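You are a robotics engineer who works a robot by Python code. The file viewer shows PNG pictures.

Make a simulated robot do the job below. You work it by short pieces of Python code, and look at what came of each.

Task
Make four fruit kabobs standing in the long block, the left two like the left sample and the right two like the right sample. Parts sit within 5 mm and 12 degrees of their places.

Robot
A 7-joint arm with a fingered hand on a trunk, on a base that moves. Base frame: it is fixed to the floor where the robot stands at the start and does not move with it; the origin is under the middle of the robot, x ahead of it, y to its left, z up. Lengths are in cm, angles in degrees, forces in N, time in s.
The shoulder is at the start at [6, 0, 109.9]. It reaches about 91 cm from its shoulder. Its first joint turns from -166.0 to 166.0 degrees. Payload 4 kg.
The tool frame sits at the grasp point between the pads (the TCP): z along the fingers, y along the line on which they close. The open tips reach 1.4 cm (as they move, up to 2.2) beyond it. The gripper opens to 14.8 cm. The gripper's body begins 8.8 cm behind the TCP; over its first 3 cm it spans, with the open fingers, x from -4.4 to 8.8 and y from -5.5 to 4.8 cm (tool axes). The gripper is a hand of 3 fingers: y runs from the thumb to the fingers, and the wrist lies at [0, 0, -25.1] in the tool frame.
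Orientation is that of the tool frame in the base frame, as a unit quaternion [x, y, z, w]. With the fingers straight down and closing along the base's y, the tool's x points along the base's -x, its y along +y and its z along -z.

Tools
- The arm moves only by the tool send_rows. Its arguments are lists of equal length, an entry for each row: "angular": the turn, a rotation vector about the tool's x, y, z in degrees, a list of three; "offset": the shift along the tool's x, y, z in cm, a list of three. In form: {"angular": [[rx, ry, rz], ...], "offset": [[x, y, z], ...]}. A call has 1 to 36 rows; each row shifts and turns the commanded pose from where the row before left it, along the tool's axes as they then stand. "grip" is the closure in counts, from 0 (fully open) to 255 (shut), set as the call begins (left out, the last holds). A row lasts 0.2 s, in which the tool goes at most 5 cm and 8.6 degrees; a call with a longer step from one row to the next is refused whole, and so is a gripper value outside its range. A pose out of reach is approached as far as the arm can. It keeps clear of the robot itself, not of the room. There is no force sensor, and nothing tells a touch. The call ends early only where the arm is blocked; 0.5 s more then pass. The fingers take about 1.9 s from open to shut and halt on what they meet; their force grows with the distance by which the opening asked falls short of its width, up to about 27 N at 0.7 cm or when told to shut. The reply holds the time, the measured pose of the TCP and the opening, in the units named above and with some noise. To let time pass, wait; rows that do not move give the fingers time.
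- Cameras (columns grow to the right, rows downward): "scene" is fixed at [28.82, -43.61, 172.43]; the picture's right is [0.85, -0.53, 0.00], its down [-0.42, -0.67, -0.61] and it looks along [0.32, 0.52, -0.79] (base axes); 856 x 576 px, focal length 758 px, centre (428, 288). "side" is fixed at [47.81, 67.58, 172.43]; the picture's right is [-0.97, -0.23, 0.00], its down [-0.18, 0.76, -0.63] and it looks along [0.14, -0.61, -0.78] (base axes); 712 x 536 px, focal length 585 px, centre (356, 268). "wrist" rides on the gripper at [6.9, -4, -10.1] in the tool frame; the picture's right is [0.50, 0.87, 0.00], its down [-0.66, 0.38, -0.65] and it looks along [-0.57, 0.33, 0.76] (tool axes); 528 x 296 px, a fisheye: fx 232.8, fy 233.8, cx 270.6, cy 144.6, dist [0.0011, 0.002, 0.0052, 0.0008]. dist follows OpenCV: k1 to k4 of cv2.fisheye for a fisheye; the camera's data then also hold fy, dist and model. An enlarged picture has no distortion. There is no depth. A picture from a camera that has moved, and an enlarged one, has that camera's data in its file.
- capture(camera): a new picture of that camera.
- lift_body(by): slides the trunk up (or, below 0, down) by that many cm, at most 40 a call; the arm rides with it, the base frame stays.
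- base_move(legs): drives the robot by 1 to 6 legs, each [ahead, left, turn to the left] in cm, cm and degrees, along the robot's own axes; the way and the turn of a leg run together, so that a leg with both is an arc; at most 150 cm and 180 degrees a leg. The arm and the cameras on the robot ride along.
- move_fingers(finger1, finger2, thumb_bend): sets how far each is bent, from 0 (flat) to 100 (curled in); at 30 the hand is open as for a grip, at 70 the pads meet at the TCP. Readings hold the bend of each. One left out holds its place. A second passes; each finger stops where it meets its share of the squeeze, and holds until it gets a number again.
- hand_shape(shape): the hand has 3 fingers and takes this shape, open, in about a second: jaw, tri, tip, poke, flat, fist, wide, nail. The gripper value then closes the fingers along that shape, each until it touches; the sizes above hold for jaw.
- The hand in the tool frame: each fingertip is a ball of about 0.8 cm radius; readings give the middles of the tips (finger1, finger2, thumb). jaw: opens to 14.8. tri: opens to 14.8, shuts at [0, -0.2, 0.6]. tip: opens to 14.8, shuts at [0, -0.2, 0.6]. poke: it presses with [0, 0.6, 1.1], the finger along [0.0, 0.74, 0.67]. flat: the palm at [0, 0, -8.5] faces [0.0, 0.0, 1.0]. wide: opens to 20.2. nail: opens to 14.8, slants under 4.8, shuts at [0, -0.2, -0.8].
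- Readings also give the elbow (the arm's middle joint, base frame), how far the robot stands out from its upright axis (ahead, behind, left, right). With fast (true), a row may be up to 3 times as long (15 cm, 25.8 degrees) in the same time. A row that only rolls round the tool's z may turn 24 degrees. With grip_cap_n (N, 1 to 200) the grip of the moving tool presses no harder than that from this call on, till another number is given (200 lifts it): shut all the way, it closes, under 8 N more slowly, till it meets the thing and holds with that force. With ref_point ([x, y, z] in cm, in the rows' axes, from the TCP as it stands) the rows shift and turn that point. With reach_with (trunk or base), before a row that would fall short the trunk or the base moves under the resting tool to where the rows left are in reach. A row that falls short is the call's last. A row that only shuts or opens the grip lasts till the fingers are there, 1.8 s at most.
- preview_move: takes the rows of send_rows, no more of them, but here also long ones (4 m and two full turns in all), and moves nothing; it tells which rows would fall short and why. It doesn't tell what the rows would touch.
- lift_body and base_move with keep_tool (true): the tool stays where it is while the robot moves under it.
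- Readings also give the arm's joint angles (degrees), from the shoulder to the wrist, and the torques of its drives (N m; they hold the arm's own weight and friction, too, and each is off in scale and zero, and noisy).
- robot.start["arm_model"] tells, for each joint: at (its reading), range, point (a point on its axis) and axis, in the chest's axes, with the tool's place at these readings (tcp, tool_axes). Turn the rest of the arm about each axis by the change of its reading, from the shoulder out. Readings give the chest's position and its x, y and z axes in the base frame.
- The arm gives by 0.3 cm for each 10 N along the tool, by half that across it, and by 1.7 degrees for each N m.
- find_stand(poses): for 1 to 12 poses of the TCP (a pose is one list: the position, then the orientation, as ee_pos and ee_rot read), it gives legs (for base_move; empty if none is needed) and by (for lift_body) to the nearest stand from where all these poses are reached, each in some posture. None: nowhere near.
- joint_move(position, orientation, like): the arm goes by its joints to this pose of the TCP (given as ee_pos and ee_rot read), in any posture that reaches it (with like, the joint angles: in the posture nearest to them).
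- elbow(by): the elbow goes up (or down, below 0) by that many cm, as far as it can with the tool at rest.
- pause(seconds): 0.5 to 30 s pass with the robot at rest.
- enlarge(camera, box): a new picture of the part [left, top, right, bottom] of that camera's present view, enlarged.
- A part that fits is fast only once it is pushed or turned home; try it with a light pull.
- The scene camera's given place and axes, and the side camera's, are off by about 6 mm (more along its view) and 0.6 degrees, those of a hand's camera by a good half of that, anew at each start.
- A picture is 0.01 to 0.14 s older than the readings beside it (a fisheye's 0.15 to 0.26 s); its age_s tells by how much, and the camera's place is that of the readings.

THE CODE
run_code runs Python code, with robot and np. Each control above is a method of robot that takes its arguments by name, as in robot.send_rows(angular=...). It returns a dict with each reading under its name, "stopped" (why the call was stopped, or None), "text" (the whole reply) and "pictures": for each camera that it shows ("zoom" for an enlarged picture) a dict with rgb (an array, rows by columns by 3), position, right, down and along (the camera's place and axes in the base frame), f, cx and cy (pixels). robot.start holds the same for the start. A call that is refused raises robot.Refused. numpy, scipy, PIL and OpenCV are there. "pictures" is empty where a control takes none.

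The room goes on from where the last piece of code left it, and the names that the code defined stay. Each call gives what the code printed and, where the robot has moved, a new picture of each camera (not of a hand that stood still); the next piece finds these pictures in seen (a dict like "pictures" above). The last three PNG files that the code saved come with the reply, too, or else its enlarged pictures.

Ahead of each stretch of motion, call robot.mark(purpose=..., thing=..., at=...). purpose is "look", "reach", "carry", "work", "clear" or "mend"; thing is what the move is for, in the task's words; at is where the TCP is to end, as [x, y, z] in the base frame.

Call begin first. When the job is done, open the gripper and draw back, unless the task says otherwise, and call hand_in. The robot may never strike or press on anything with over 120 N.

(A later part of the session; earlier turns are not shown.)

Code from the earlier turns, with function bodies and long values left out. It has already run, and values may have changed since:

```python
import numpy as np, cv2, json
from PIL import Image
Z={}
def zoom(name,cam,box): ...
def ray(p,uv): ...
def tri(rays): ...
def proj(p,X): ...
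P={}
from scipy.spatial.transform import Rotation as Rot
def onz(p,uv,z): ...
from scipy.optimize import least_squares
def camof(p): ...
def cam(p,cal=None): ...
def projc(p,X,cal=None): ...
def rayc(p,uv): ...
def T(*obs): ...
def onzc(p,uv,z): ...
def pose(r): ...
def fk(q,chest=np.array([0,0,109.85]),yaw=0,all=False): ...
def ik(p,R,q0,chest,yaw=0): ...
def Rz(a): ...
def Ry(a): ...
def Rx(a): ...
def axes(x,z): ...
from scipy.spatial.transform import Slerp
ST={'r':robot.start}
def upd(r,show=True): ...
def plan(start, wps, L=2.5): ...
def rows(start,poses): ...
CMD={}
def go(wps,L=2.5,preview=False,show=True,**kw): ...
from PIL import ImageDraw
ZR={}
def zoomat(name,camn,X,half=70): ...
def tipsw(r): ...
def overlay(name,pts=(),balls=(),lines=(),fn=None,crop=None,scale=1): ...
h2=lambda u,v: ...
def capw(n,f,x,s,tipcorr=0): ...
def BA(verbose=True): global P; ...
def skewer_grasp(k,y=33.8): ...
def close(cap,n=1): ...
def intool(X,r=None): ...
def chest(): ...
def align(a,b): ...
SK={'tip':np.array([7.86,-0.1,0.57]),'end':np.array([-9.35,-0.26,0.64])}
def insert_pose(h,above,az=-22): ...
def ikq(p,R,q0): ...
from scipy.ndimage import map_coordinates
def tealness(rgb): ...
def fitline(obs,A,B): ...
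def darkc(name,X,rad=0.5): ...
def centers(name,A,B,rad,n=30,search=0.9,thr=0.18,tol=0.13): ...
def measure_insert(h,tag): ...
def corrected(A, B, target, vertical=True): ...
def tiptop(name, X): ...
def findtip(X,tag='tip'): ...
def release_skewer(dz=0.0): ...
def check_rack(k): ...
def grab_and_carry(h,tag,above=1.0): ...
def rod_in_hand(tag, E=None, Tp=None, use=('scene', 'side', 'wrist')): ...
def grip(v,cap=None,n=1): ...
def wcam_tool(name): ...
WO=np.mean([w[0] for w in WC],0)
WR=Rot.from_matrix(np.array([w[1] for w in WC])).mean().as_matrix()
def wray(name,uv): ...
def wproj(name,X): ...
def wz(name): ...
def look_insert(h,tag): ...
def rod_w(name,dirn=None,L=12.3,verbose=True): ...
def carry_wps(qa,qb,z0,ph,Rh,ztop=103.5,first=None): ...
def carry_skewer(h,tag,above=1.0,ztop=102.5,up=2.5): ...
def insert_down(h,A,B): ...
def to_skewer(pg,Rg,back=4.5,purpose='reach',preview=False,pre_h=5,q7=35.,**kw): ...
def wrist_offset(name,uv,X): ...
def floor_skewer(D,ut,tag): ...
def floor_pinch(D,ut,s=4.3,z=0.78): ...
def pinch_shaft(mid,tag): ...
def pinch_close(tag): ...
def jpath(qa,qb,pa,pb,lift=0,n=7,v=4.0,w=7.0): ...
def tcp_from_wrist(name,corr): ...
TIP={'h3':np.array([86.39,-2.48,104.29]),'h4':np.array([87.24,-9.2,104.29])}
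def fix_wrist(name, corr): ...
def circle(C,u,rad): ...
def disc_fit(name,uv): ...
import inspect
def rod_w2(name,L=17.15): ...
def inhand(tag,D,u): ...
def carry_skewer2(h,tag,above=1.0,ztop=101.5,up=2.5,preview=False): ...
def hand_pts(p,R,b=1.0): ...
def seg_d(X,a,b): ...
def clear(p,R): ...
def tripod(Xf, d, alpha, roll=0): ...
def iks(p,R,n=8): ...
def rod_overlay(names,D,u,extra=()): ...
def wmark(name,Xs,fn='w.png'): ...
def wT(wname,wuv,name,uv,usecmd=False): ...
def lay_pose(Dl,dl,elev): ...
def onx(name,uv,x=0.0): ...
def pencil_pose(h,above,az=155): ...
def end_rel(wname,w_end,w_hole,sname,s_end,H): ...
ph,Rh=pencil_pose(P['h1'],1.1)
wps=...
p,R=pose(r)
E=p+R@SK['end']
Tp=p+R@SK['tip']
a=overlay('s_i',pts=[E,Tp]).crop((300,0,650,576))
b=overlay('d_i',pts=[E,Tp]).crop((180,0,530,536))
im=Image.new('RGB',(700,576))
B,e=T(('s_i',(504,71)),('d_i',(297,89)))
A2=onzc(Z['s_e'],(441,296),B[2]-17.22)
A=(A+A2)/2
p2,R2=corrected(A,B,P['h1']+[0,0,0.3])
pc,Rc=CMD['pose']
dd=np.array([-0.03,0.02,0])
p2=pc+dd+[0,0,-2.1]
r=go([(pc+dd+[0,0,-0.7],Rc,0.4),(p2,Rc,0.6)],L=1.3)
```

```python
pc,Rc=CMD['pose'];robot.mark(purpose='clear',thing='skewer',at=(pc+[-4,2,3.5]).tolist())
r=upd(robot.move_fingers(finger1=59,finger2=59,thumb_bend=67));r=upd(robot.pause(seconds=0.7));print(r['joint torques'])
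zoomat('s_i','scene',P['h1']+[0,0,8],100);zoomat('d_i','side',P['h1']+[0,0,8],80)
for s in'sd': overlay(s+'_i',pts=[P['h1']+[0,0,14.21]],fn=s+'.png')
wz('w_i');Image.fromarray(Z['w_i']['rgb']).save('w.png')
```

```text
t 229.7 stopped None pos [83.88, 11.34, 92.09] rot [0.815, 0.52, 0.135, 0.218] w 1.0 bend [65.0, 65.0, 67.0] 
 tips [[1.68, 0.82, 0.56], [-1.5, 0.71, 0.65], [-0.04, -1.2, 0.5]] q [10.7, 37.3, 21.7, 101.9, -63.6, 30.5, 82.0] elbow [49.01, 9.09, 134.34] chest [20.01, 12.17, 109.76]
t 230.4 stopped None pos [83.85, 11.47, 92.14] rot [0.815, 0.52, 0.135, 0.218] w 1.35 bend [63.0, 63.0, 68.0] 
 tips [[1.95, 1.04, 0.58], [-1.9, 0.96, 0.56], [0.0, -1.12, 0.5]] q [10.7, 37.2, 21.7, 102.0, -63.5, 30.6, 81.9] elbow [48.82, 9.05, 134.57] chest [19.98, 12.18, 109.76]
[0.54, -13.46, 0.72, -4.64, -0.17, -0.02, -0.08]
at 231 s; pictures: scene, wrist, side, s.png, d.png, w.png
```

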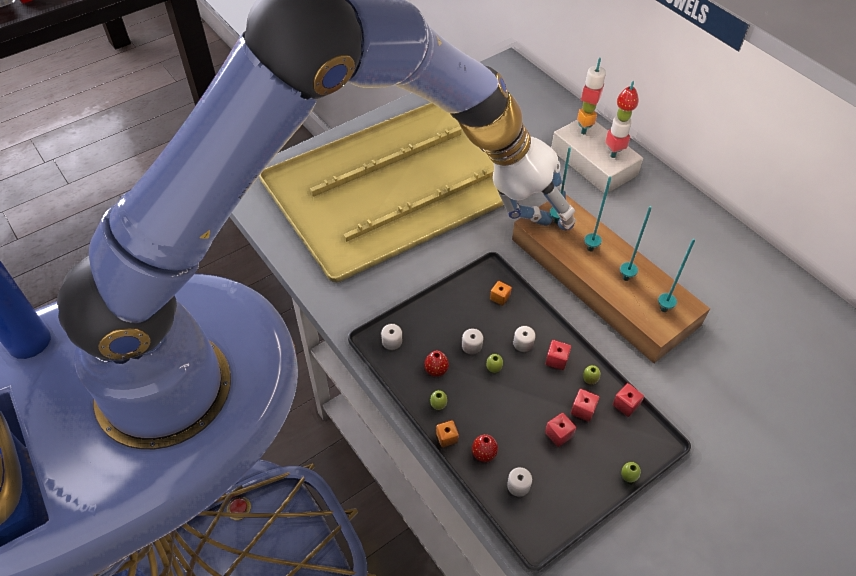

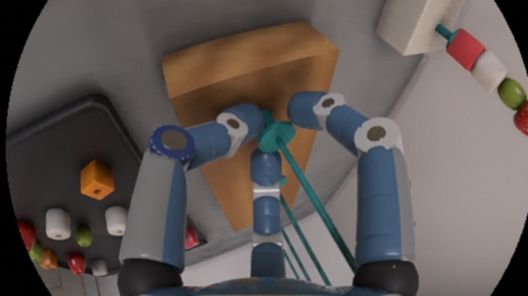

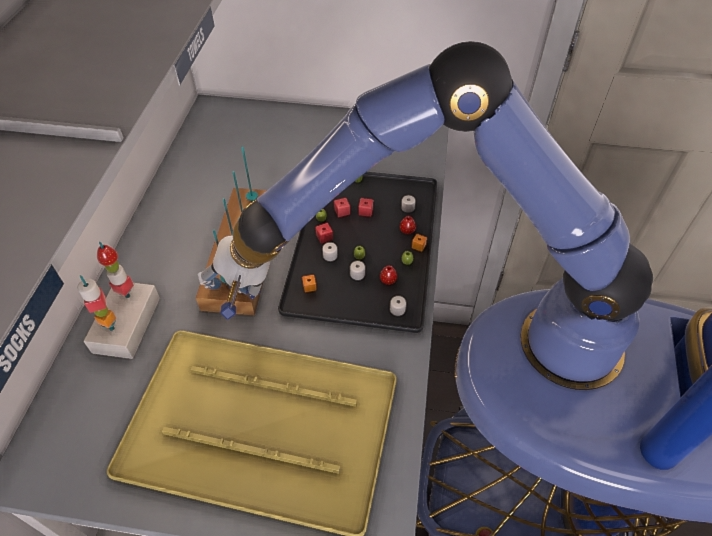

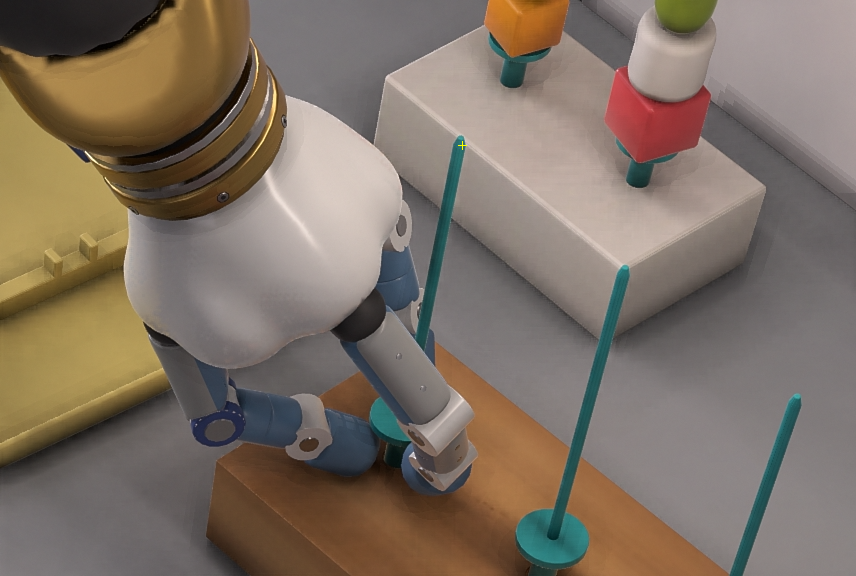

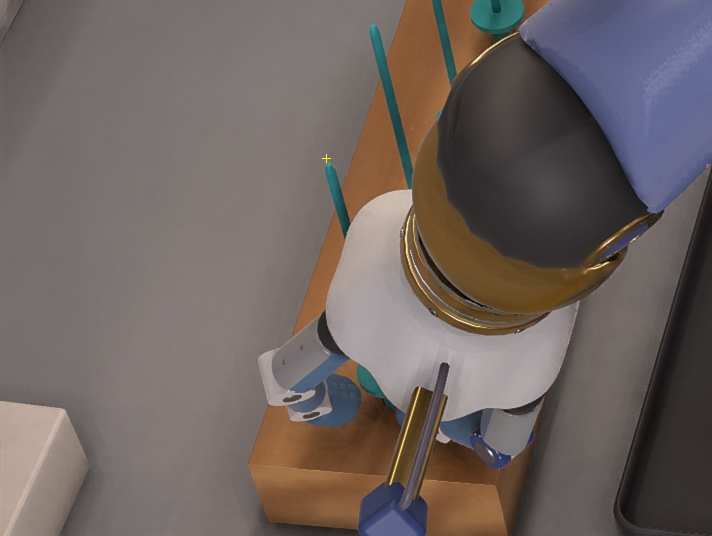

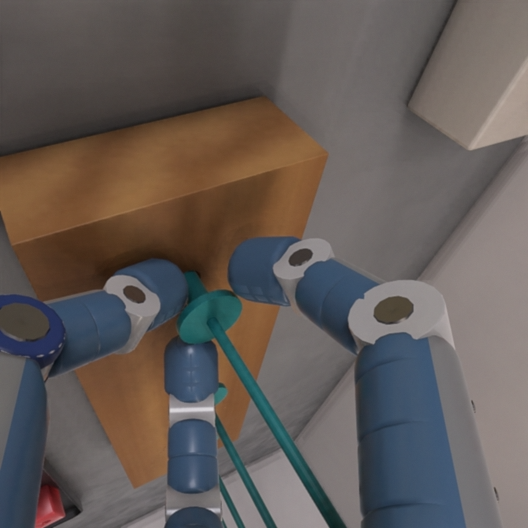

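```python
Xs=np.array([100.7,21,97.])
zoomat('s_s','scene',Xs,75);zoomat('d_s','side',Xs,62)
a=Image.fromarray(Z['s_s']['rgb']).crop((200,0,660,576));b=Image.fromarray(Z['d_s']['rgb']).crop((130,0,590,536))
im=Image.new('RGB',(920,576));im.paste(a,(0,0));im.paste(b,(460,0));im.save('samples.png')
zoomat('s_f','scene',np.array([59,-3,88.]),110);Image.fromarray(Z['s_f']['rgb']).save('f1.png')
zoomat('s_g','scene',np.array([69,-11,88.]),110);Image.fromarray(Z['s_g']['rgb']).save('f2.png')
```

```text
at 231 s; pictures: samples.png, f1.png, f2.png
```

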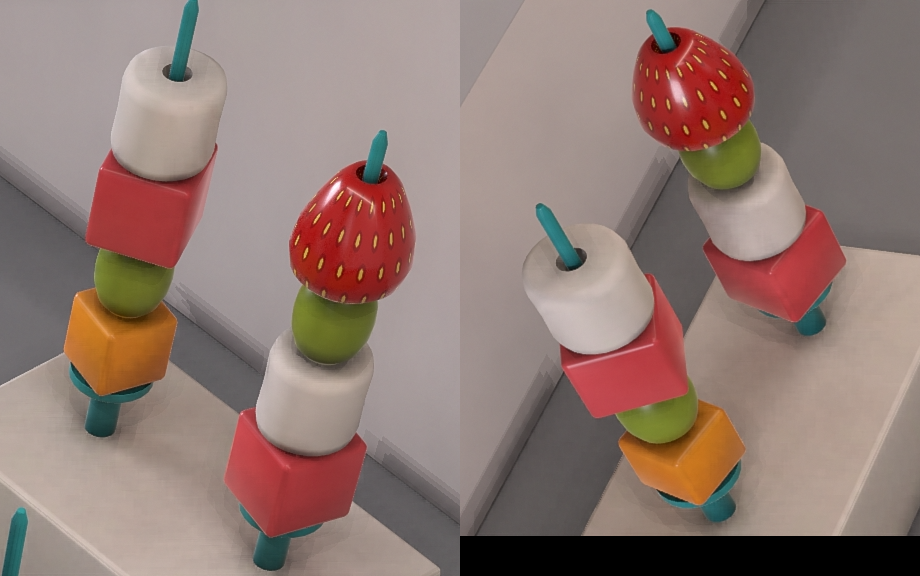

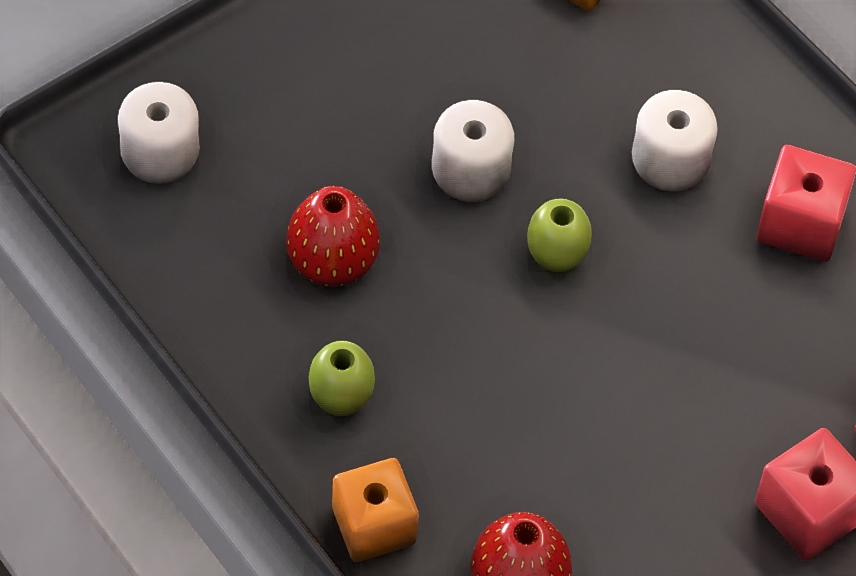

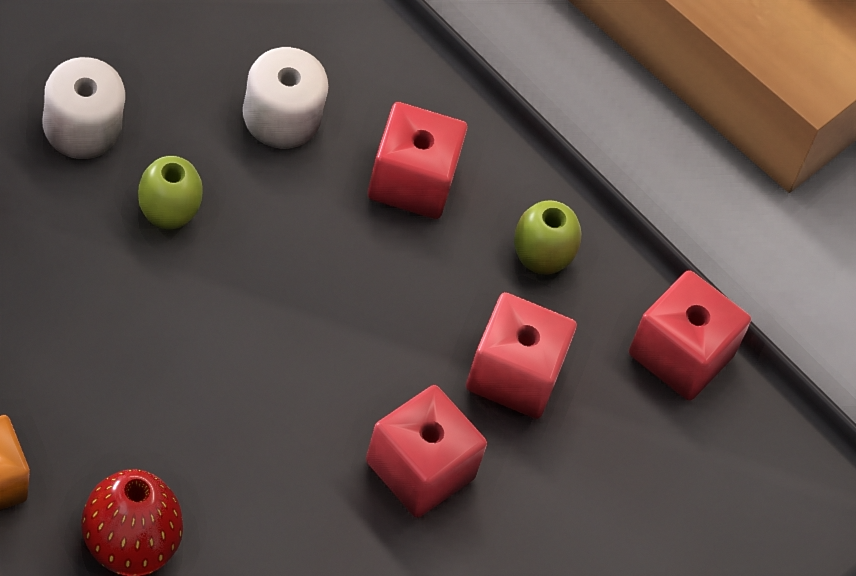

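```python
print('thumb -2.28 DIP',onx('w_e',(0,0),0.9)*0 if False else '')
for nm,uvs,lab in(('w_k8',((145,299),(36,324)),'y=-0.73'),('w_k7',((116,286),),'y=-1.69'),('w_e9',((105,281),),'y=-2.13'),('w_m',((142,299),(32,324)),'y=-0.93')):
    print(lab,[onx(nm,uv,0.85).round(2) for uv in uvs])
print(WO,WR.round(3));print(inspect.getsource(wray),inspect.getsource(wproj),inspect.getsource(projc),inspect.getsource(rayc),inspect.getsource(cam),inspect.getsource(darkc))
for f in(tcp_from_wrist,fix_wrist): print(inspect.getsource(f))
```

```text
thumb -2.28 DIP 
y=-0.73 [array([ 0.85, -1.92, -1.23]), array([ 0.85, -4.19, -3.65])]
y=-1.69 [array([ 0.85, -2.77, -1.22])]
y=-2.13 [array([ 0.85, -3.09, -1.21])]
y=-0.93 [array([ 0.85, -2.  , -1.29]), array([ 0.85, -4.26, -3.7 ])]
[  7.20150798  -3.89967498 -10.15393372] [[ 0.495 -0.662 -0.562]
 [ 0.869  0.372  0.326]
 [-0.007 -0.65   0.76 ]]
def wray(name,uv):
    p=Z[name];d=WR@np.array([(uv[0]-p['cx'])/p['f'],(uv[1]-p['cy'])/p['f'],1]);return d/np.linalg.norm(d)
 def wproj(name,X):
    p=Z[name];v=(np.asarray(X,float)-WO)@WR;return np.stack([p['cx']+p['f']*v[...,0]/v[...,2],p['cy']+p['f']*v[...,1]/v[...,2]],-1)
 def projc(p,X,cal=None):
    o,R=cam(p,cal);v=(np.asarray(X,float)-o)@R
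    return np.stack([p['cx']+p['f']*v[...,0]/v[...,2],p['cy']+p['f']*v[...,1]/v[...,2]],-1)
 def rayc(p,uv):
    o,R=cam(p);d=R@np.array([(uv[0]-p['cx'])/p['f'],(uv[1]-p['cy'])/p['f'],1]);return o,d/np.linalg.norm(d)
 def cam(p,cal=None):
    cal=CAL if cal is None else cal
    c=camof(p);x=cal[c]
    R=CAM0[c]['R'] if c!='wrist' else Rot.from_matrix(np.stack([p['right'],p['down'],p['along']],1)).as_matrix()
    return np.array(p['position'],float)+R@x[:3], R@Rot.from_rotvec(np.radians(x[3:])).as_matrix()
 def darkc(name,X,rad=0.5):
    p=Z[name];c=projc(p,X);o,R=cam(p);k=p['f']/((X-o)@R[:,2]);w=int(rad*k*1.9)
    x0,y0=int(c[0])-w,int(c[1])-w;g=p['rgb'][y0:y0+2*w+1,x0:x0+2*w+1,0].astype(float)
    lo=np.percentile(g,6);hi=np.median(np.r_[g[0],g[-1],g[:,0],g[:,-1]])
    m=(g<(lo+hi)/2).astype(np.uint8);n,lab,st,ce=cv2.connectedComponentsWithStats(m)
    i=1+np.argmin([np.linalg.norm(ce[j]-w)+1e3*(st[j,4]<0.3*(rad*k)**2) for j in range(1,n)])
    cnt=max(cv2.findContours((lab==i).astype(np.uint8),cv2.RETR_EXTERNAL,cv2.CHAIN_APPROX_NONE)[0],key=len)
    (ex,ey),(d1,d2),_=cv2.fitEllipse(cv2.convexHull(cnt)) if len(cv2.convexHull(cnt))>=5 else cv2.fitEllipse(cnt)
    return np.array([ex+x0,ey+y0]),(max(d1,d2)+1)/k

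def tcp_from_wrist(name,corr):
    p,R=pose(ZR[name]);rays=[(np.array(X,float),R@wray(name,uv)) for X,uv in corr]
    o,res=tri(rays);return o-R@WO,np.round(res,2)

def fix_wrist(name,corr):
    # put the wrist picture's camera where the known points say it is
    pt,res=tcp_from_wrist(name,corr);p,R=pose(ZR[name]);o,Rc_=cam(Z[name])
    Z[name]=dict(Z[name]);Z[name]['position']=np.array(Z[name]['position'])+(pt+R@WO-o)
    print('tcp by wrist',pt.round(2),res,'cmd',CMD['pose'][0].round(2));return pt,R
at 231 s; pictures: none, as the robot has not moved
```

```python
from scipy.spatial import ConvexHull
from scipy.ndimage import gaussian_filter
SH={'O':dict(a=2.2,h=2.2,e=0.1),'W':dict(a=2.6,h=2.6,e=0.12),'M':dict(r=1.3,h=2.6,e=0.35),
    'G':dict(h=2.5,prof=np.array([0.45,0.75,0.93,1.0,0.93,0.75,0.45])),'S':dict(h=3.2,prof=np.array([0.8,1.3,1.47,1.42,1.22,0.9,0.5]))}
PZ=np.array([0,0.12,0.3,0.5,0.7,0.88,1.0])
from scipy.interpolate import CubicSpline
def fruit_pts(k,sh=None):
    s=sh or SH[k];t=np.linspace(0,2*np.pi,36,endpoint=False)
    if k in'OW':
        d=np.array([[i,j,l] for i in(-1,0,1) for j in(-1,0,1) for l in(-1,0,1) if (i,j,l)!=(0,0,0)],float);d/=np.linalg.norm(d,axis=1)[:,None]
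        c=np.array([[i*(s['a']/2-s['e']),j*(s['a']/2-s['e']),s['h']/2+l*(s['h']/2-s['e'])] for i in(-1,1) for j in(-1,1) for l in(-1,1)])
        return (c[:,None]+s['e']*d[None]).reshape(-1,3)
    if k=='M':
        a=np.linspace(0,np.pi/2,5);rr=np.r_[s['r']-s['e']+s['e']*np.sin(a),s['r']-s['e']+s['e']*np.cos(a)];zz=np.r_[s['e']-s['e']*np.cos(a),s['h']-s['e']+s['e']*np.sin(a)]
    else:
        u=(1-np.cos(np.linspace(0,np.pi,17)))/2;rr=CubicSpline(PZ,s['prof'])(u);zz=u*s['h']
    return np.array([[r_*np.cos(x),r_*np.sin(x),z_] for r_,z_ in zip(rr,zz) for x in t])
def camera(name,hand=None):
    p=Z[name]
    if name.startswith('w'): return hand[0]+hand[1]@WO,hand[1]@WR,p
    o,R=cam(p);return o,R,p
def pj(c,X):
    o,R,p=c;v=(np.asarray(X,float)-o)@R;return np.stack([p['cx']+p['f']*v[...,0]/v[...,2],p['cy']+p['f']*v[...,1]/v[...,2]],-1)
def contour(c,Xw,n=64):
    uv=pj(c,Xw);h=ConvexHull(uv).vertices;a,b=uv[h],uv[np.roll(h,-1)];L=np.linalg.norm(b-a,axis=1);cs=np.r_[0,np.cumsum(L)]
    s=(np.arange(n)+0.5)*cs[-1]/n;i=np.searchsorted(cs,s)-1;t=(s-cs[i])/L[i]
    d=(b-a)[i]/L[i][:,None];nn=np.stack([d[:,1],-d[:,0]],1);pt=a[i]+t[:,None]*(b-a)[i]
    nn*=np.sign(((pt-uv.mean(0))*nn).sum(1))[:,None]
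    return pt,nn,h[i],np.roll(h,-1)[i],t
def likeness(k,c):
    R,G,B=c[...,0],c[...,1],c[...,2]
    if k=='O': return ((R-B)/(R+B+1)>0.42)&(G>0.35*R)&(R>G)
    if k in'WS': return (R-G)/(R+G+1)>0.25
    if k=='G': return ((G-B)/(G+B+1)>0.2)&(G>0.9*R)
    return (np.abs(R-B)/(R+B+1)<0.1)&(R>95)
def finger_model(tips):
    out=[]
    for t,ang in zip(tips,(30,150,270)):
        e=np.array([np.cos(np.radians(ang)),np.sin(np.radians(ang)),0]);t=np.array(t,float);Rr=t@e
        ch=[t,e*(1.3+0.84*Rr)+[0,0,-1.2],e*(3.8+0.55*Rr)+[0,0,-3.8],e*3.6+[0,0,-9]];rs=[0.88,1.1,1.2,1.0]
        for j,m in zip(range(3),(5,5,7)):
            for s in np.linspace(0,1,m,endpoint=False): out.append(np.r_[ch[j]+(ch[j+1]-ch[j])*s,rs[j]+(rs[j+1]-rs[j])*s])
    return np.array(out)
BODY=np.array([[2.9*np.cos(a),2.9*np.sin(a),-10.5,2.0] for a in np.radians(np.arange(30,390,60))]+[[0,0,z,3.6] for z in np.arange(-12,-26,-2.)]+[[7.6,-4.2,-11.0,1.9],[5.2,-2.9,-12.5,1.0]])
def tips_at(Rf,Rt=None):
    Rt=Rf if Rt is None else Rt;return [[Rf*.866,Rf*.5,.6],[-Rf*.866,Rf*.5,.6],[0,-Rt,.6]]
def edges(name,k,c,Xw,search,occ=None):
    img=gaussian_filter(Z[name]['rgb'].astype(float),(1,1,0));pt,nn,i0,i1,t=contour(c,Xw);o,R,p=c
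    kk=p['f']/((Xw.mean(0)-o)@R[:,2]);ts=np.arange(-search*kk,search*kk,0.5);out=[];m=max(3,int(0.06*kk*2))
    for q,n_,a,b,tt in zip(pt,nn,i0,i1,t):
        X=Xw[a]+(Xw[b]-Xw[a])*tt
        if occ is not None:
            d=(X-o)/np.linalg.norm(X-o);v=occ[:,:3]-o;al=v@d
            if (np.linalg.norm(v-al[:,None]*d,axis=1)<occ[:,3]+0.1)[al<(X-o)@d+0.6].any(): continue
        s=q+ts[:,None]*n_
        if s.min()<1 or s[:,0].max()>img.shape[1]-2 or s[:,1].max()>img.shape[0]-2: continue
        col=np.stack([map_coordinates(img[...,j],s[:,::-1].T,order=1) for j in range(3)],1)
        g=np.linalg.norm(np.gradient(col,axis=0),axis=1);lk=likeness(k,col)
        ok=np.zeros(len(ts),bool);ok[m:-m]=lk[:-2*m]&((~lk[2*m:])|(k=='M'))
        g=g*ok*np.exp(-0.5*(ts/(search*kk*0.8))**2)
        j=g.argmax()
        if g[j]<(1.2 if k=='M' else 2): continue
        out.append((s[j],n_,a,b,tt,kk))
    return out
def fit_shape(k,items,keys,x0,yaws=None):
    # items: (fruit, [pictures]); fits shape numbers and, for cubes, each one's turn
    ns=len(x0);x=np.r_[x0,yaws if yaws is not None else []]
    def mk(x,i):
        s=dict(SH[k]);
        if keys=='prof': s['prof']=x[:ns-1];s['h']=x[ns-1]
        else: s.update(dict(zip(keys,x[:ns])))
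        X=fruit_pts(k,s)
        if yaws is not None: X=X@Rz(x[ns+i]).T
        return X+P[items[i][0]]-[0,0,s['h']],s
    for search in(0.4,0.25,0.2):
        E=[[(camera(n),edges(n,k,camera(n),mk(x,i)[0],search)) for n in it[1]] for i,it in enumerate(items)]
        def res(x):
            o=[]
            for i in range(len(items)):
                X=mk(x,i)[0]
                for c,es in E[i]:
                    if es:
                        a=np.array([e[2] for e in es]);b=np.array([e[3] for e in es]);t=np.array([e[4] for e in es])[:,None]
                        o.append(((pj(c,X[a]*(1-t)+X[b]*t)-np.array([e[0] for e in es]))*np.array([e[1] for e in es])).sum(1)/es[0][5])
            return np.r_[np.concatenate(o)/0.02,(x[:ns]-x0)/0.3]
        s=least_squares(res,x,loss='soft_l1');x=s.x
    SH[k]=mk(x,0)[1];print(k,x.round(2),'n',len(s.fun),'mad',(np.median(np.abs(s.fun))*0.02).round(3));return x[ns:]
FR=['O1','O2','M1','M2','M3','M4','W1','W2','W3','W4','S1','S2','G1','G2','G3','G4']
for f in FR: zoomat('s_'+f,'scene',P[f]-[0,0,1.2],72);zoomat('d_'+f,'side',P[f]-[0,0,1.2],60)
def yaw0(f):
    best=[]
    for y in range(0,90,5):
        X=fruit_pts(f[0])@Rz(y).T+P[f]-[0,0,SH[f[0]]['h']];c=camera('s_'+f);m=np.zeros(Z['s_'+f]['rgb'].shape[:2],np.uint8)
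        uv=pj(c,X);cv2.fillConvexPoly(m,uv[ConvexHull(uv).vertices].round().astype(np.int32),1);best.append(likeness(f[0],Z['s_'+f]['rgb'].astype(float))[m>0].mean())
    return 5*int(np.argmax(best))
YAW={}
for k in'OW':
    fs=[f for f in FR if f[0]==k];y=fit_shape(k,[(f,['s_'+f]) for f in fs],['a','h'],np.array([SH[k]['a'],SH[k]['h']]),[yaw0(f) for f in fs]);YAW.update(dict(zip(fs,y)))
fit_shape('M',[(f,['s_'+f]) for f in FR if f[0]=='M'],['r','h','e'],np.array([1.3,2.6,0.35]))
for k in'GS': fit_shape(k,[(f,['s_'+f]) for f in FR if f[0]==k],'prof',np.r_[SH[k]['prof'],SH[k]['h']])
def tile(name,c,Xw,X0,half=2.6,size=220,pts=(),es=(),lines=()):
    o,R,p=c;kk=p['f']/((X0-o)@R[:,2]);u=pj(c,X0);w=half*kk;sc=size/(2*w)
    im=Image.fromarray(Z[name]['rgb']).transform((size,size),Image.AFFINE,(1/sc,0,u[0]+0.5-w,0,1/sc,u[1]+0.5-w),Image.BICUBIC);d=ImageDraw.Draw(im)
    f=lambda q:(np.asarray(q)-u+w)*sc-0.5
    if Xw is not None:
        for q in f(contour(c,Xw,48)[0]): d.point(tuple(q),fill=(0,255,255));d.point((q[0]+1,q[1]),fill=(0,255,255))
    for e in es: q=f(e[0]);d.point(tuple(q),fill=(255,0,255))
    for X in pts: q=f(pj(c,X));d.line([q[0]-3,q[1],q[0]+3,q[1]],fill='yellow');d.line([q[0],q[1]-3,q[0],q[1]+3],fill='yellow')
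    return im
def sheet(ims,cols,fn):
    w,h=ims[0].size;im=Image.new('RGB',(w*cols,h*((len(ims)+cols-1)//cols)))
    for i,t in enumerate(ims): im.paste(t,(w*(i%cols),h*(i//cols)))
    im.save(fn)
sheet([tile('s_'+f,camera('s_'+f),fruit_pts(f[0])@Rz(YAW.get(f,0)).T+P[f]-[0,0,SH[f[0]]['h']],P[f]-[0,0,1.2],pts=[P[f]]) for f in FR],4,'fr.png');print(YAW)
```

```text
O [ 2.16  2.15 25.   77.19] n 130 mad 0.01
W [ 2.57  2.57 37.65 31.85 12.93  3.48] n 246 mad 0.012
M [1.37 1.93 0.28] n 251 mad 0.013
G [0.76 0.91 1.04 1.11 1.11 0.86 0.76 2.34] n 248 mad 0.012
S [0.86 1.42 1.58 1.48 1.2  0.91 0.66 3.35] n 127 mad 0.011
{'O1': np.float64(25.00378718501287), 'O2': np.float64(77.18673122510674), 'W1': np.float64(37.65166902665508), 'W2': np.float64(31.85379998226615), 'W3': np.float64(12.927933888803814), 'W4': np.float64(3.4810750038240603)}
at 231 s; pictures: fr.png
```

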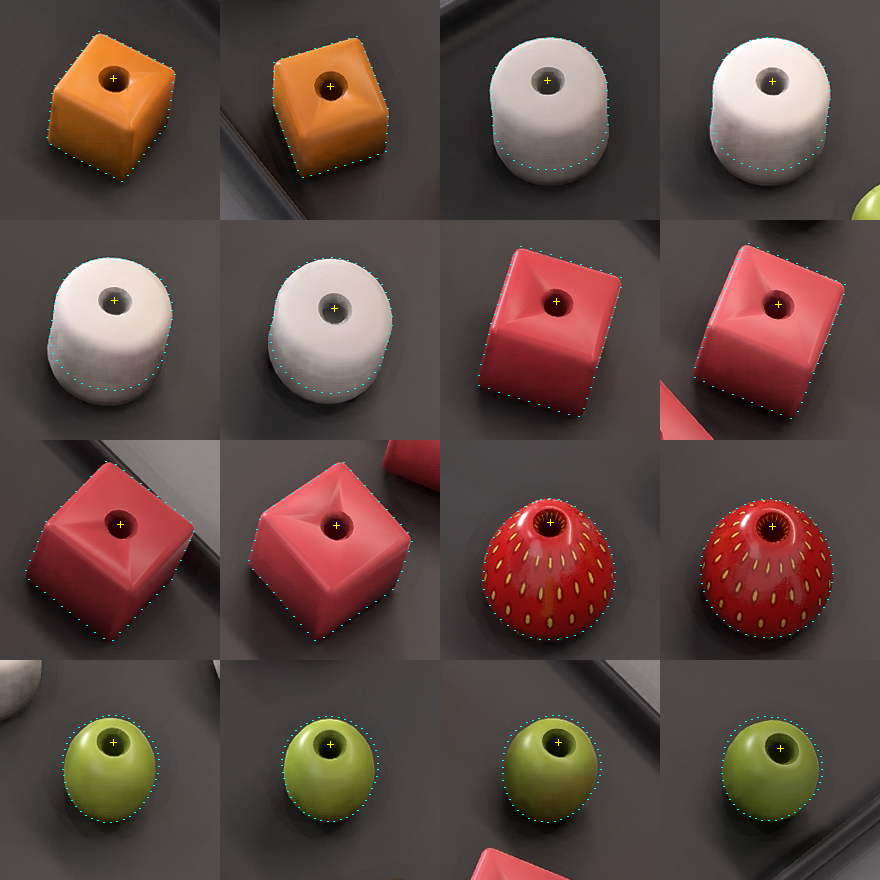

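```python
SH['M']=dict(r=1.35,h=2.55,e=0.33);SH['G']=dict(h=2.49,prof=1.06*np.sqrt(1-((PZ-0.5)*2.49/1.42)**2));SH['S']=dict(h=3.19,prof=np.array([0.95,1.40,1.54,1.46,1.22,0.88,0.58]))
sheet([tile(c+f,camera(c+f),fruit_pts(f[0])@Rz(YAW.get(f,0)).T+P[f]-[0,0,SH[f[0]]['h']],P[f]-[0,0,1.2],pts=[P[f]],half=2.3) for c in('s_','d_') for f in('M1','G2','S1','S2')],4,'fr.png')
print(SH)
zoomat('s_t','scene',np.array([76,-12,87.]),72);zoomat('d_t','side',np.array([54,-8,87.]),60)
```

```text
{'O': {'a': np.float64(2.1567105414795833), 'h': np.float64(2.152751000818752), 'e': 0.1}, 'W': {'a': np.float64(2.568763073403571), 'h': np.float64(2.56864601766764), 'e': 0.12}, 'M': {'r': 1.35, 'h': 2.55, 'e': 0.33}, 'G': {'h': 2.49, 'prof': array([0.50978277, 0.79038879, 0.99267545, 1.06      , 0.99267545,
       0.79038879, 0.50978277])}, 'S': {'h': 3.19, 'prof': array([0.95, 1.4 , 1.54, 1.46, 1.22, 0.88, 0.58])}}
at 231 s; pictures: fr.png
```

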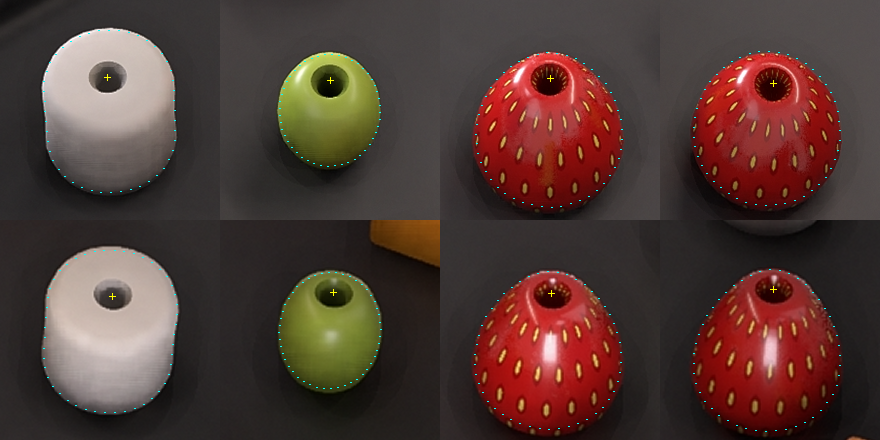

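```python
SH['S']['prof']=np.array([1.08,1.47,1.55,1.45,1.2,0.86,0.56]);SH['M']['r']=1.37;SH['O'].update(a=2.16,h=2.15);SH['W'].update(a=2.57,h=2.57)
FLOOR=86.30
sc=robot.capture(camera='scene')['pictures']['scene']
RIM=np.array([onzc(sc,uv,87.4) for uv in((346,333),(494,250),(693,446),(537,574))]);print(RIM.round(1))
TIP['h1']=np.array([84.74,11.03,104.29])
TH=14.;nT=np.array([np.sin(np.radians(TH))*.866,np.sin(np.radians(TH))*.5,-np.cos(np.radians(TH))])
def leanR(lam,n=None):
    n=nT if n is None else n
    w=np.array([0,0,-1.]);w=w-n*(w@n);w/=np.linalg.norm(w);A=np.stack([w,np.cross(n,w),n],1)
    l=np.array([np.cos(np.radians(lam)),np.sin(np.radians(lam)),0]);B=np.stack([l,np.cross([0,0,1.],l),[0,0,1.]],1)
    return B@A.T
bendR=lambda b:0.8+0.185*(70-b);gripR=lambda R_:int(round((8.2-R_)/0.029))
GP={'O':dict(f=68.5,hc=1.36),'W':dict(f=67.5,hc=1.5),'M':dict(R=2.6,hc=1.33),'G':dict(R=2.28,hc=1.28),'S':dict(R=2.72,hc=1.33)}
def grasp_pose(f,lam):
    k=f[0];R=leanR(lam);g=GP[k];base=np.array([P[f][0],P[f][1],FLOOR])
    if k in'OW':
        a=SH[k]['a'];Rf=bendR(g['f']);N=np.cross([0,0,1.],R[:,0]);N/=np.linalg.norm(N);N*=np.sign(N@R[:,1])
        Ff=base+N*(a/2+0.74+0.12)+[0,0,g['hc']+0.2];p=Ff-R@np.array([0,Rf/2,0.6]);Rt=a+1.6-Rf/2+0.55
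        return p,R,tips_at(Rf,Rt),Rt
    return base+[0,0,g['hc']]-R@np.array([0,0,0.6]),R,tips_at(g['R']),g['R']
def lams(f):
    if f[0] in'OW':
        x=leanR(180)[:,0];off=np.degrees(np.arctan2(x[1],x[0]))-180
        return sorted([(YAW[f]+90*i-off)%360 for i in range(4)])
    return list(range(100,345,5))
def spheres(p,R,tips):
    S=np.r_[finger_model(tips),BODY];return np.c_[S[:,:3]@R.T+p,S[:,3]]
def fdist(S,g,base=None):
    k=g[0];base=np.array([P[g][0],P[g][1],FLOOR]) if base is None else base;v=S[:,:3]-base;h=SH[k]['h']
    if k in'OW':
        v=v@Rz(YAW[g]);q=np.abs(v-[0,0,h/2])-[SH[k]['a']/2,SH[k]['a']/2,h/2];return (np.linalg.norm(np.maximum(q,0),axis=1)+np.minimum(q.max(1),0)-S[:,3]).min()
    zz=np.linspace(0,h,14);rr=np.full(14,SH[k]['r']) if k=='M' else np.interp(zz/h,PZ,SH[k]['prof'])
    return (np.hypot(np.maximum(np.hypot(v[:,0],v[:,1])[:,None]-rr,0),v[:,2:3]-zz).min(1)-S[:,3]).min()
def env_clear(S,left):
    o={g:fdist(S,g) for g in left};o['rim']=min((seg_d(S[:,:3],RIM[i]-[0,0,.2],RIM[(i+1)%4]-[0,0,.2])-S[:,3]-0.45).min() for i in range(4))
    g=min(o,key=o.get);return round(float(o[g]),2),g
LEFT=list(FR)
def options(f,left=None):
    left=[g for g in (LEFT if left is None else left) if g!=f];out=[]
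    for lam in lams(f):
        p,R,tips,_=grasp_pose(f,lam);out.append((int(round(lam)),*env_clear(spheres(p,R,tips),left)))
    return out
for f in FR:
    o=options(f);p,R,tips,Rt=grasp_pose(f,lams(f)[1]);print(f,(np.array(tips)@R.T+p)[:,2].round(2)-FLOOR if f[1]=='1' else '',o if f[0] in'OW' else [x for x in o if x[0]%15==0 and 150<=x[0]<=270])
```

```text
[[ 49.7  11.3  87.4]
 [ 75.2  13.   87.4]
 [ 78.1 -25.4  87.4]
 [ 52.7 -27.8  87.4]]
O1 [1.76 1.36 1.04] [(84, 0.5, 'rim'), (174, 1.51, 'rim'), (264, 0.71, 'rim'), (354, 1.85, 'rim')]
O2  [(46, -0.61, 'rim'), (136, -0.5, 'rim'), (226, -1.18, 'rim'), (316, 0.02, 'rim')]
M1 [1.96 1.02 1.02] [(150, 0.0, 'rim'), (165, 0.07, 'rim'), (180, 0.3, 'rim'), (195, 0.72, 'rim'), (210, 0.64, 'rim'), (225, 0.38, 'rim'), (240, 0.28, 'rim'), (255, 0.36, 'rim'), (270, 0.61, 'rim')]
M2  [(150, 0.41, 'S1'), (165, 1.3, 'S1'), (180, 0.86, 'G1'), (195, 0.1, 'G1'), (210, -0.57, 'G1'), (225, -0.83, 'G1'), (240, -0.33, 'G1'), (255, 0.28, 'S1'), (270, 0.47, 'M3')]
M3  [(150, 0.31, 'W1'), (165, 0.93, 'W1'), (180, 1.2, 'M2'), (195, 0.51, 'M2'), (210, -0.1, 'W1'), (225, -0.73, 'W1'), (240, -1.01, 'W1'), (255, -1.01, 'W1'), (270, -0.46, 'W1')]
M4  [(150, -0.25, 'S2'), (165, 0.06, 'S2'), (180, 0.76, 'S2'), (195, 1.51, 'S2'), (210, 1.13, 'rim'), (225, 0.87, 'rim'), (240, 0.78, 'rim'), (255, 0.87, 'rim'), (270, 1.11, 'S2')]
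W1 [1.93 1.47 1.13] [(7, 0.37, 'G3'), (97, 1.02, 'rim'), (187, -0.57, 'M3'), (277, 0.82, 'rim')]
W2  [(1, 0.61, 'W4'), (91, -0.53, 'W4'), (181, 0.29, 'W3'), (271, -0.41, 'W4')]
W3  [(72, -0.75, 'rim'), (162, -0.13, 'rim'), (252, -0.69, 'rim'), (342, -0.03, 'rim')]
W4  [(63, -0.77, 'W2'), (153, 2.25, 'W2'), (243, -0.15, 'W2'), (333, 0.31, 'W2')]
S1 [1.99 1.   1.  ] [(150, 0.93, 'M1'), (165, 0.49, 'M1'), (180, -0.02, 'G2'), (195, 0.02, 'G2'), (210, 0.69, 'G2'), (225, 1.58, 'G2'), (240, 2.04, 'rim'), (255, 1.7, 'G2'), (270, 0.8, 'G2')]
S2  [(150, 0.48, 'O2'), (165, -0.32, 'O2'), (180, -0.88, 'O2'), (195, -0.58, 'O2'), (210, -0.18, 'M4'), (225, -0.48, 'M4'), (240, -0.19, 'M4'), (255, 0.39, 'rim'), (270, 0.66, 'rim')]
G1 [1.83 1.   1.  ] [(150, -1.01, 'M2'), (165, -1.01, 'M2'), (180, -0.38, 'M2'), (195, 0.5, 'M2'), (210, 1.07, 'M3'), (225, 1.19, 'M2'), (240, 0.57, 'M2'), (255, 0.05, 'M2'), (270, -0.28, 'M2')]
G2  [(150, 0.22, 'rim'), (165, 0.02, 'O2'), (180, -0.45, 'O2'), (195, -0.6, 'O2'), (210, -0.59, 'O2'), (225, -0.11, 'O2'), (240, 0.06, 'rim'), (255, 0.13, 'rim'), (270, 0.21, 'O2')]
G3  [(150, -1.03, 'W2'), (165, -1.03, 'W2'), (180, -0.96, 'W1'), (195, -0.47, 'W2'), (210, -0.24, 'W3'), (225, -0.46, 'W3'), (240, -0.43, 'W3'), (255, -0.98, 'W2'), (270, -1.03, 'W2')]
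G4  [(150, -0.15, 'rim'), (165, -0.64, 'rim'), (180, -1.02, 'rim'), (195, -1.22, 'rim'), (210, -1.18, 'rim'), (225, -1.2, 'rim'), (240, -1.18, 'rim'), (255, -0.9, 'rim'), (270, -0.58, 'rim')]
at 231 s; pictures: none, as the robot has not moved
```

```python
ims=[]
for nm,X in(('a',RIM[0]),('b',RIM[1]),('c',RIM[2]),('d',RIM[3])):
    zoomat('s_r'+nm,'scene',X,72);zoomat('d_r'+nm,'side',X,60)
ins=0.35;cen=RIM.mean(0)
def rimline(z,ins):
    out=[]
    for i in range(4):
        a,b=RIM[i].copy(),RIM[(i+1)%4].copy();u=(b-a)/np.linalg.norm(b-a);n=np.cross([0,0,1.],u);n*=np.sign(n@(cen-a))
        for s in np.arange(1.5,np.linalg.norm(b-a)-1.4,1.0): X=a+u*s+n*ins;X[2]=z;out.append(X)
    return out
for c in('s_r','d_r'):
    for nm,X in zip('abcd',RIM): ims.append(tile(c+nm,camera(c+nm),None,X+(cen-X)*0.06,half=4,size=230,pts=rimline(87.4,0.3)))
sheet(ims,4,'rim.png')
```

```text
at 231 s; pictures: rim.png
```

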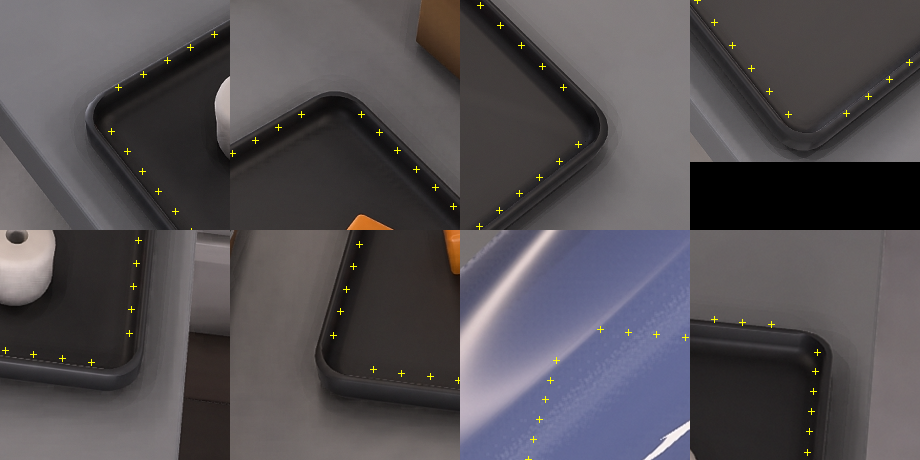

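```python
RIM=np.array([onzc(sc,uv,87.0) for uv in((346,333),(494,250),(693,446),(537,574))]);cen=RIM.mean(0)
ims=[]
for c in('s_r','d_r'):
    for nm,X in zip('abcd',RIM): ims.append(tile(c+nm,camera(c+nm),None,X+(cen-X)*0.06,half=4,size=200,pts=rimline(87.0,0.2)))
sheet(ims,4,'rim.png')
RIMC=RIM+(cen-RIM)/np.linalg.norm(cen-RIM,axis=1)[:,None]*0.28-[0,0,0.22];print(RIMC.round(2))
def env_clear(S,left):
    o={g:fdist(S,g) for g in left};o['rim']=min((seg_d(S[:,:3],RIMC[i],RIMC[(i+1)%4])-S[:,3]-0.25).min() for i in range(4))
    g=min(o,key=o.get);return round(float(o[g]),2),g
order=['O1','O2','W1','W4','M2','M3','G1','G2','W2','W3','G3','G4','M1','M4','S1','S2'];left=list(FR)
for f in order:
    o=options(f,left);left.remove(f);print(f,o if f[0] in'OW' else [x for x in o if x[0]%15==0 and 120<=x[0]<=285])
```

```text
[[ 49.99  11.3   86.78]
 [ 75.23  13.04  86.78]
 [ 78.15 -25.14  86.78]
 [ 52.97 -27.52  86.78]]
O1 [(84, 0.98, 'rim'), (174, 1.96, 'rim'), (264, 1.21, 'rim'), (354, 2.33, 'rim')]
O2 [(46, -0.2, 'rim'), (136, -0.15, 'rim'), (226, -0.48, 'rim'), (316, 0.07, 'rim')]
W1 [(7, 0.37, 'G3'), (97, 1.47, 'rim'), (187, -0.57, 'M3'), (277, 1.34, 'rim')]
W4 [(63, -0.77, 'W2'), (153, 2.25, 'W2'), (243, -0.15, 'W2'), (333, 0.31, 'W2')]
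M2 [(120, -0.08, 'S1'), (135, -0.25, 'S1'), (150, 0.41, 'S1'), (165, 1.3, 'S1'), (180, 0.86, 'G1'), (195, 0.1, 'G1'), (210, -0.57, 'G1'), (225, -0.83, 'G1'), (240, -0.33, 'G1'), (255, 0.28, 'S1'), (270, 0.47, 'M3'), (285, 0.41, 'M3')]
M3 [(120, 0.52, 'G1'), (135, 0.08, 'G1'), (150, 0.33, 'G1'), (165, 1.08, 'G1'), (180, 1.98, 'G1'), (195, 2.43, 'G1'), (210, 1.52, 'G1'), (225, 0.65, 'G1'), (240, 0.11, 'G1'), (255, 0.23, 'G1'), (270, 0.87, 'G1'), (285, 1.65, 'G1')]
G1 [(120, 1.97, 'S1'), (135, 2.7, 'G2'), (150, 3.1, 'G2'), (165, 2.71, 'S1'), (180, 1.74, 'S1'), (195, 1.09, 'S1'), (210, 1.27, 'S1'), (225, 2.02, 'S1'), (240, 2.72, 'G2'), (255, 3.23, 'G2'), (270, 4.15, 'G2'), (285, 3.78, 'S1')]
G2 [(120, -0.29, 'S1'), (135, 0.31, 'S1'), (150, 0.5, 'rim'), (165, 0.78, 'rim'), (180, 1.19, 'rim'), (195, 1.0, 'rim'), (210, 0.65, 'rim'), (225, 0.43, 'rim'), (240, 0.35, 'rim'), (255, 0.39, 'rim'), (270, 0.57, 'rim'), (285, 0.9, 'rim')]
W2 [(1, 0.7, 'W3'), (91, -0.3, 'G3'), (181, 0.29, 'W3'), (271, -0.3, 'W3')]
W3 [(72, -0.34, 'rim'), (162, 0.36, 'G3'), (252, -0.12, 'rim'), (342, 0.53, 'rim')]
G3 [(120, 0.9, 'rim'), (135, 1.14, 'rim'), (150, 0.84, 'rim'), (165, 0.66, 'rim'), (180, 0.58, 'rim'), (195, 0.6, 'rim'), (210, 0.72, 'rim'), (225, 0.95, 'rim'), (240, 1.18, 'rim'), (255, 0.7, 'rim'), (270, 0.32, 'rim'), (285, 0.08, 'rim')]
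G4 [(120, 0.23, 'rim'), (135, 0.23, 'rim'), (150, -0.1, 'rim'), (165, -0.48, 'rim'), (180, -0.61, 'rim'), (195, -0.54, 'rim'), (210, -0.47, 'rim'), (225, -0.49, 'rim'), (240, -0.57, 'rim'), (255, -0.59, 'rim'), (270, -0.36, 'rim'), (285, -0.45, 'rim')]
M1 [(120, 0.56, 'rim'), (135, 0.57, 'rim'), (150, 0.48, 'rim'), (165, 0.53, 'rim'), (180, 0.75, 'rim'), (195, 1.13, 'rim'), (210, 0.91, 'rim'), (225, 0.65, 'rim'), (240, 0.55, 'rim'), (255, 0.6, 'rim'), (270, 0.82, 'rim'), (285, 1.16, 'rim')]
M4 [(120, 1.07, 'rim'), (135, 0.3, 'S2'), (150, -0.25, 'S2'), (165, 0.06, 'S2'), (180, 0.76, 'S2'), (195, 1.51, 'S2'), (210, 1.4, 'rim'), (225, 1.14, 'rim'), (240, 1.05, 'rim'), (255, 1.12, 'rim'), (270, 1.11, 'S2'), (285, 1.08, 'S2')]
S1 [(120, 2.38, 'rim'), (135, 2.34, 'rim'), (150, 2.5, 'rim'), (165, 2.89, 'rim'), (180, 3.48, 'rim'), (195, 3.21, 'rim'), (210, 2.7, 'rim'), (225, 2.41, 'rim'), (240, 2.33, 'rim'), (255, 2.45, 'rim'), (270, 2.79, 'rim'), (285, 3.33, 'rim')]
S2 [(120, 0.59, 'rim'), (135, 0.6, 'rim'), (150, 0.78, 'rim'), (165, 1.11, 'rim'), (180, 1.61, 'rim'), (195, 1.38, 'rim'), (210, 0.95, 'rim'), (225, 0.69, 'rim'), (240, 0.58, 'rim'), (255, 0.63, 'rim'), (270, 0.86, 'rim'), (285, 1.26, 'rim')]
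at 231 s; pictures: rim.png
```

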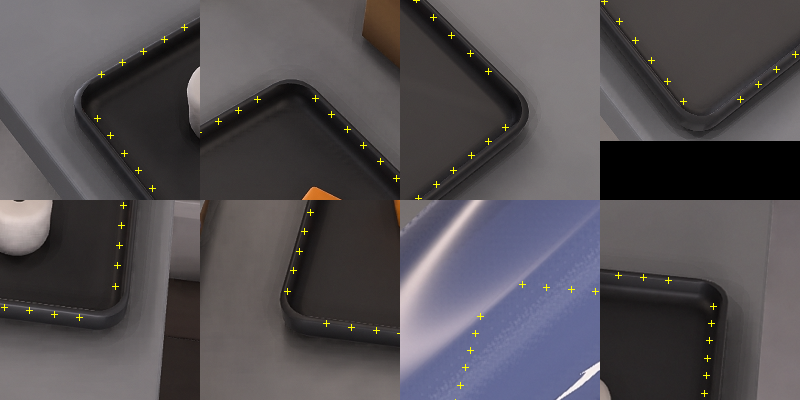

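```python
def handpose(r=None):
    r=r or ST['r'];return CMD['pose'][0].copy(),Rot.from_matrix([CMD['pose'][1],pose(r)[1]]).mean().as_matrix()
def occ_w(hand,r=None):
    S=spheres(hand[0],hand[1],(r or ST['r'])['fingertips']);return S
def eres(c,X,es):
    if not es: return np.zeros(0)
    a=np.array([e[2] for e in es]);b=np.array([e[3] for e in es]);t=np.array([e[4] for e in es])[:,None]
    return ((pj(c,X[a]*(1-t)+X[b]*t)-np.array([e[0] for e in es]))*np.array([e[1] for e in es])).sum(1)/es[0][5]
def tray_pts(g): return fruit_pts(g[0])@Rz(YAW.get(g,0)).T+[P[g][0],P[g][1],FLOOR]
def aim(f,show=True):
    # where the hand really is, from the fruit that the wrist camera sees on the tray
    hand=handpose();zoom('w_A','wrist',[130,0,426,296]);ZR['w_A']=ST['r'];zoom('w_B','wrist',[205,45,335,175]);ZR['w_B']=ST['r']
    def vis(g,n):
        c=camera(n,hand);v=(P[g]-c[0])@c[1];uv=pj(c,P[g]);return v[2]>5 and np.linalg.norm(v)<24 and 15<uv.min() and uv.max()<513
    items=[(f,'w_B')]+[(g,'w_A') for g in LEFT if g!=f and vis(g,'w_A')];d=np.zeros(3)
    for search in(0.45,0.25,0.18):
        h=(hand[0]+d,hand[1]);occ=occ_w(h)[:51]
        E=[edges(n,g[0],camera(n,h),tray_pts(g),search,occ) for g,n in items]
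        def res(x): return np.r_[np.concatenate([eres(camera(n,(hand[0]+x,hand[1])),tray_pts(g),e)/(0.04 if g==f else 0.15) for (g,n),e in zip(items,E)]),x/0.12]
        s=least_squares(res,d,loss='soft_l1');d=s.x
    print('hand error',d.round(2),'reading',(pose(ST['r'])[0]-hand[0]).round(2),[(g,len(e)) for (g,n),e in zip(items,E)],'mad',np.median(np.abs(s.fun[:len(E[0])])*0.04).round(3))
    h=(hand[0]+d,hand[1])
    ims=[tile(n,camera(n,h),tray_pts(g),P[g]-[0,0,1.2],pts=[P[g]],es=e,size=260) for (g,n),e in list(zip(items,E))[:3]]
    if show: sheet(ims,len(ims),'aim.png')
    return d
def hole_edges(name,c,Hc,search,occ):
    img=gaussian_filter(Z[name]['rgb'].astype(float),(1,1,0));uv=pj(c,Hc);cc=uv.mean(0);o,R,p=c;kk=p['f']/((Hc.mean(0)-o)@R[:,2]);out=[]
    ts=np.arange(-search*kk,search*kk,0.5);n=len(Hc)
    for i in range(n):
        X=Hc[i];d=(X-o)/np.linalg.norm(X-o);v=occ[:,:3]-o;al=v@d
        if (np.linalg.norm(v-al[:,None]*d,axis=1)<occ[:,3]+0.05)[al<(X-o)@d].any(): continue
        t=uv[(i+1)%n]-uv[i-1];nn=np.array([t[1],-t[0]])/np.linalg.norm(t);nn*=np.sign((uv[i]-cc)@nn);s=uv[i]+ts[:,None]*nn
        col=np.stack([map_coordinates(img[...,j],s[:,::-1].T,order=1) for j in range(3)],1);g=np.gradient(col.sum(1))*np.exp(-0.5*(ts/(search*kk))**2);j=g.argmax()
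        if g[j]>3: out.append((s[j],nn,i,i,0.,kk))
    return out
HR=0.39;HC=lambda k:np.array([[HR*np.cos(t),HR*np.sin(t),SH[k]['h']] for t in np.linspace(0,2*np.pi,24,endpoint=False)])
def held(k,b0,Q0,cams='wsd',fn='held.png',extra=(),search0=0.45,d0=None,size=290):
    # pose of a held piece (bottom centre b, axes Q) and the hand's own error, from all cameras
    hand=handpose();names=[];mid=b0+Q0[:,2]*1.2
    if 'w' in cams: zoom('w_H','wrist',[200,55,330,185]);ZR['w_H']=ST['r'];names.append('w_H')
    if 's' in cams: zoomat('s_H','scene',mid,72);names.append('s_H')
    if 'd' in cams: zoomat('d_H','side',mid,60);names.append('d_H')
    X0=fruit_pts(k);H0=HC(k);x=np.zeros(9);d0=np.zeros(3) if d0 is None else d0;x[6:]=d0;cz=np.array([0,0,SH[k]['h']/2])
    def mk(x):
        Q=Rot.from_rotvec(np.radians(x[3:6])).as_matrix()@Q0;b=b0+Q0@cz+x[:3]-Q@cz;return b,Q,(hand[0]+x[6:],hand[1])
    for it,search in enumerate((search0,0.3,0.2,0.14)):
        b,Q,h=mk(x);occ=occ_w(h)
        E=[edges(n,k,camera(n,h),X0@Q.T+b,search,occ[:51] if n[0]=='w' else occ) for n in names]
        EH=[hole_edges(n,camera(n,h),H0@Q.T+b,min(search,0.22),occ[:51] if n[0]=='w' else occ) if it else [] for n in names]
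        def res(x):
            b,Q,h=mk(x)
            return np.r_[np.concatenate([eres(camera(n,h),X0@Q.T+b,e)/0.04 for n,e in zip(names,E)]+[eres(camera(n,h),H0@Q.T+b,e)/0.03 for n,e in zip(names,EH)]),(x[:3]-x[6:]+d0)/0.15,x[3:6]/4,(x[6:]-d0)/(0.12 if len(names)>1 else 0.005)]
        s=least_squares(res,x,loss='soft_l1');x=s.x
    b,Q,h=mk(x)
    print('held: bottom',b.round(2),'tilt',np.degrees(Q[:2,2]).round(1),'shift',x[:3].round(2),'hand err',x[6:].round(2),'n',[len(e) for e in E],[len(e) for e in EH],'mad',np.median(np.abs(s.fun[:-9])*0.04).round(3))
    ims=[tile(n,camera(n,h),X0@Q.T+b,b+Q[:,2]*0.6,half=3.0,pts=[b+Q[:,2]*SH[k]['h']]+list(extra),es=e+eh,size=size) for n,e,eh in zip(names,E,EH)]
    if fn: sheet(ims,len(ims),fn)
    return b,Q,h,ims
def flight(p0,R0,p1,R1,zs,n=4,v=4.6):
    sl=Slerp([0,1],Rot.from_matrix([R0,R1]));out=[]
    for s,z in zip(np.linspace(0,1,len(zs)+2)[1:-1],zs):
        p=p0+(p1-p0)*s;p[2]=z;out.append((p,sl(s).as_matrix(),v,8))
    return out
def report(poses,tips=None,skip=()):
    tips=tips or tips_at(2.6);m={}
    for p,R in poses:
        S=spheres(p,R,tips)
        for h in TIP:
            if h not in skip: m[h]=min(m.get(h,99),(seg_d(S[:,:3],P[h],np.array(TIP[h]))-S[:,3]-0.2).min())
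        w=p-25.1*R[:,2];ex=86.4-0.09*(w[1]+6);m['shelf']=min(m.get('shelf',99),np.hypot(max(ex-w[0],0),max(128.8-w[2],0))-4)
        m['fruit']=min(m.get('fruit',99),env_clear(S,LEFT)[0])
    print({k:round(float(v),1) for k,v in m.items()})
f='O1';lam=lams(f)[1];pg,Rg,tips,Rt=grasp_pose(f,lam);pre=pg+[0,0,2.6]
pc,Rc=CMD['pose'];bk=np.array([np.cos(np.radians(155)),np.sin(np.radians(155)),0])
p1=pc+bk*5+[0,0,2.6]
wps=[(pc+bk*1.2+[0,0,0.5],Rc,0.9),(p1,Rc,2.5)]+flight(p1,Rc,pre,Rg,[95.2])+[(pre+[0,0,1.5],Rg,4,8),(pre,Rg,2)]
poses=go(wps,L=2,preview=True);report(poses[4:],tips_at(3.8))
for p,R in poses: print(p.round(1))
```

```text
12 rows: every row is in reach
fingertips at the last pose, as now bent (base frame): [[74.3, 4.6, 91.0], [70.7, 2.9, 90.2], [71.6, 5.7, 90.4]]
{'h3': 10.4, 'h4': 15.7, 'h2': 6.7, 'h1': 3.2, 'shelf': 16.1, 'fruit': 1.1}
[83.7 11.6 92. ]
[83.1 11.8 92.3]
[81.8 12.4 93.1]
[80. 13. 94.]
[78.5 12.5 94.7]
[77.2 11.1 94.9]
[75.9  9.5 95. ]
[74.7  8.  94.5]
[73.4  6.5 93.6]
[72.3  5.3 92.5]
[71.9  4.8 91.5]
[71.9  4.7 91. ]
at 231 s; pictures: scene, wrist, side
```

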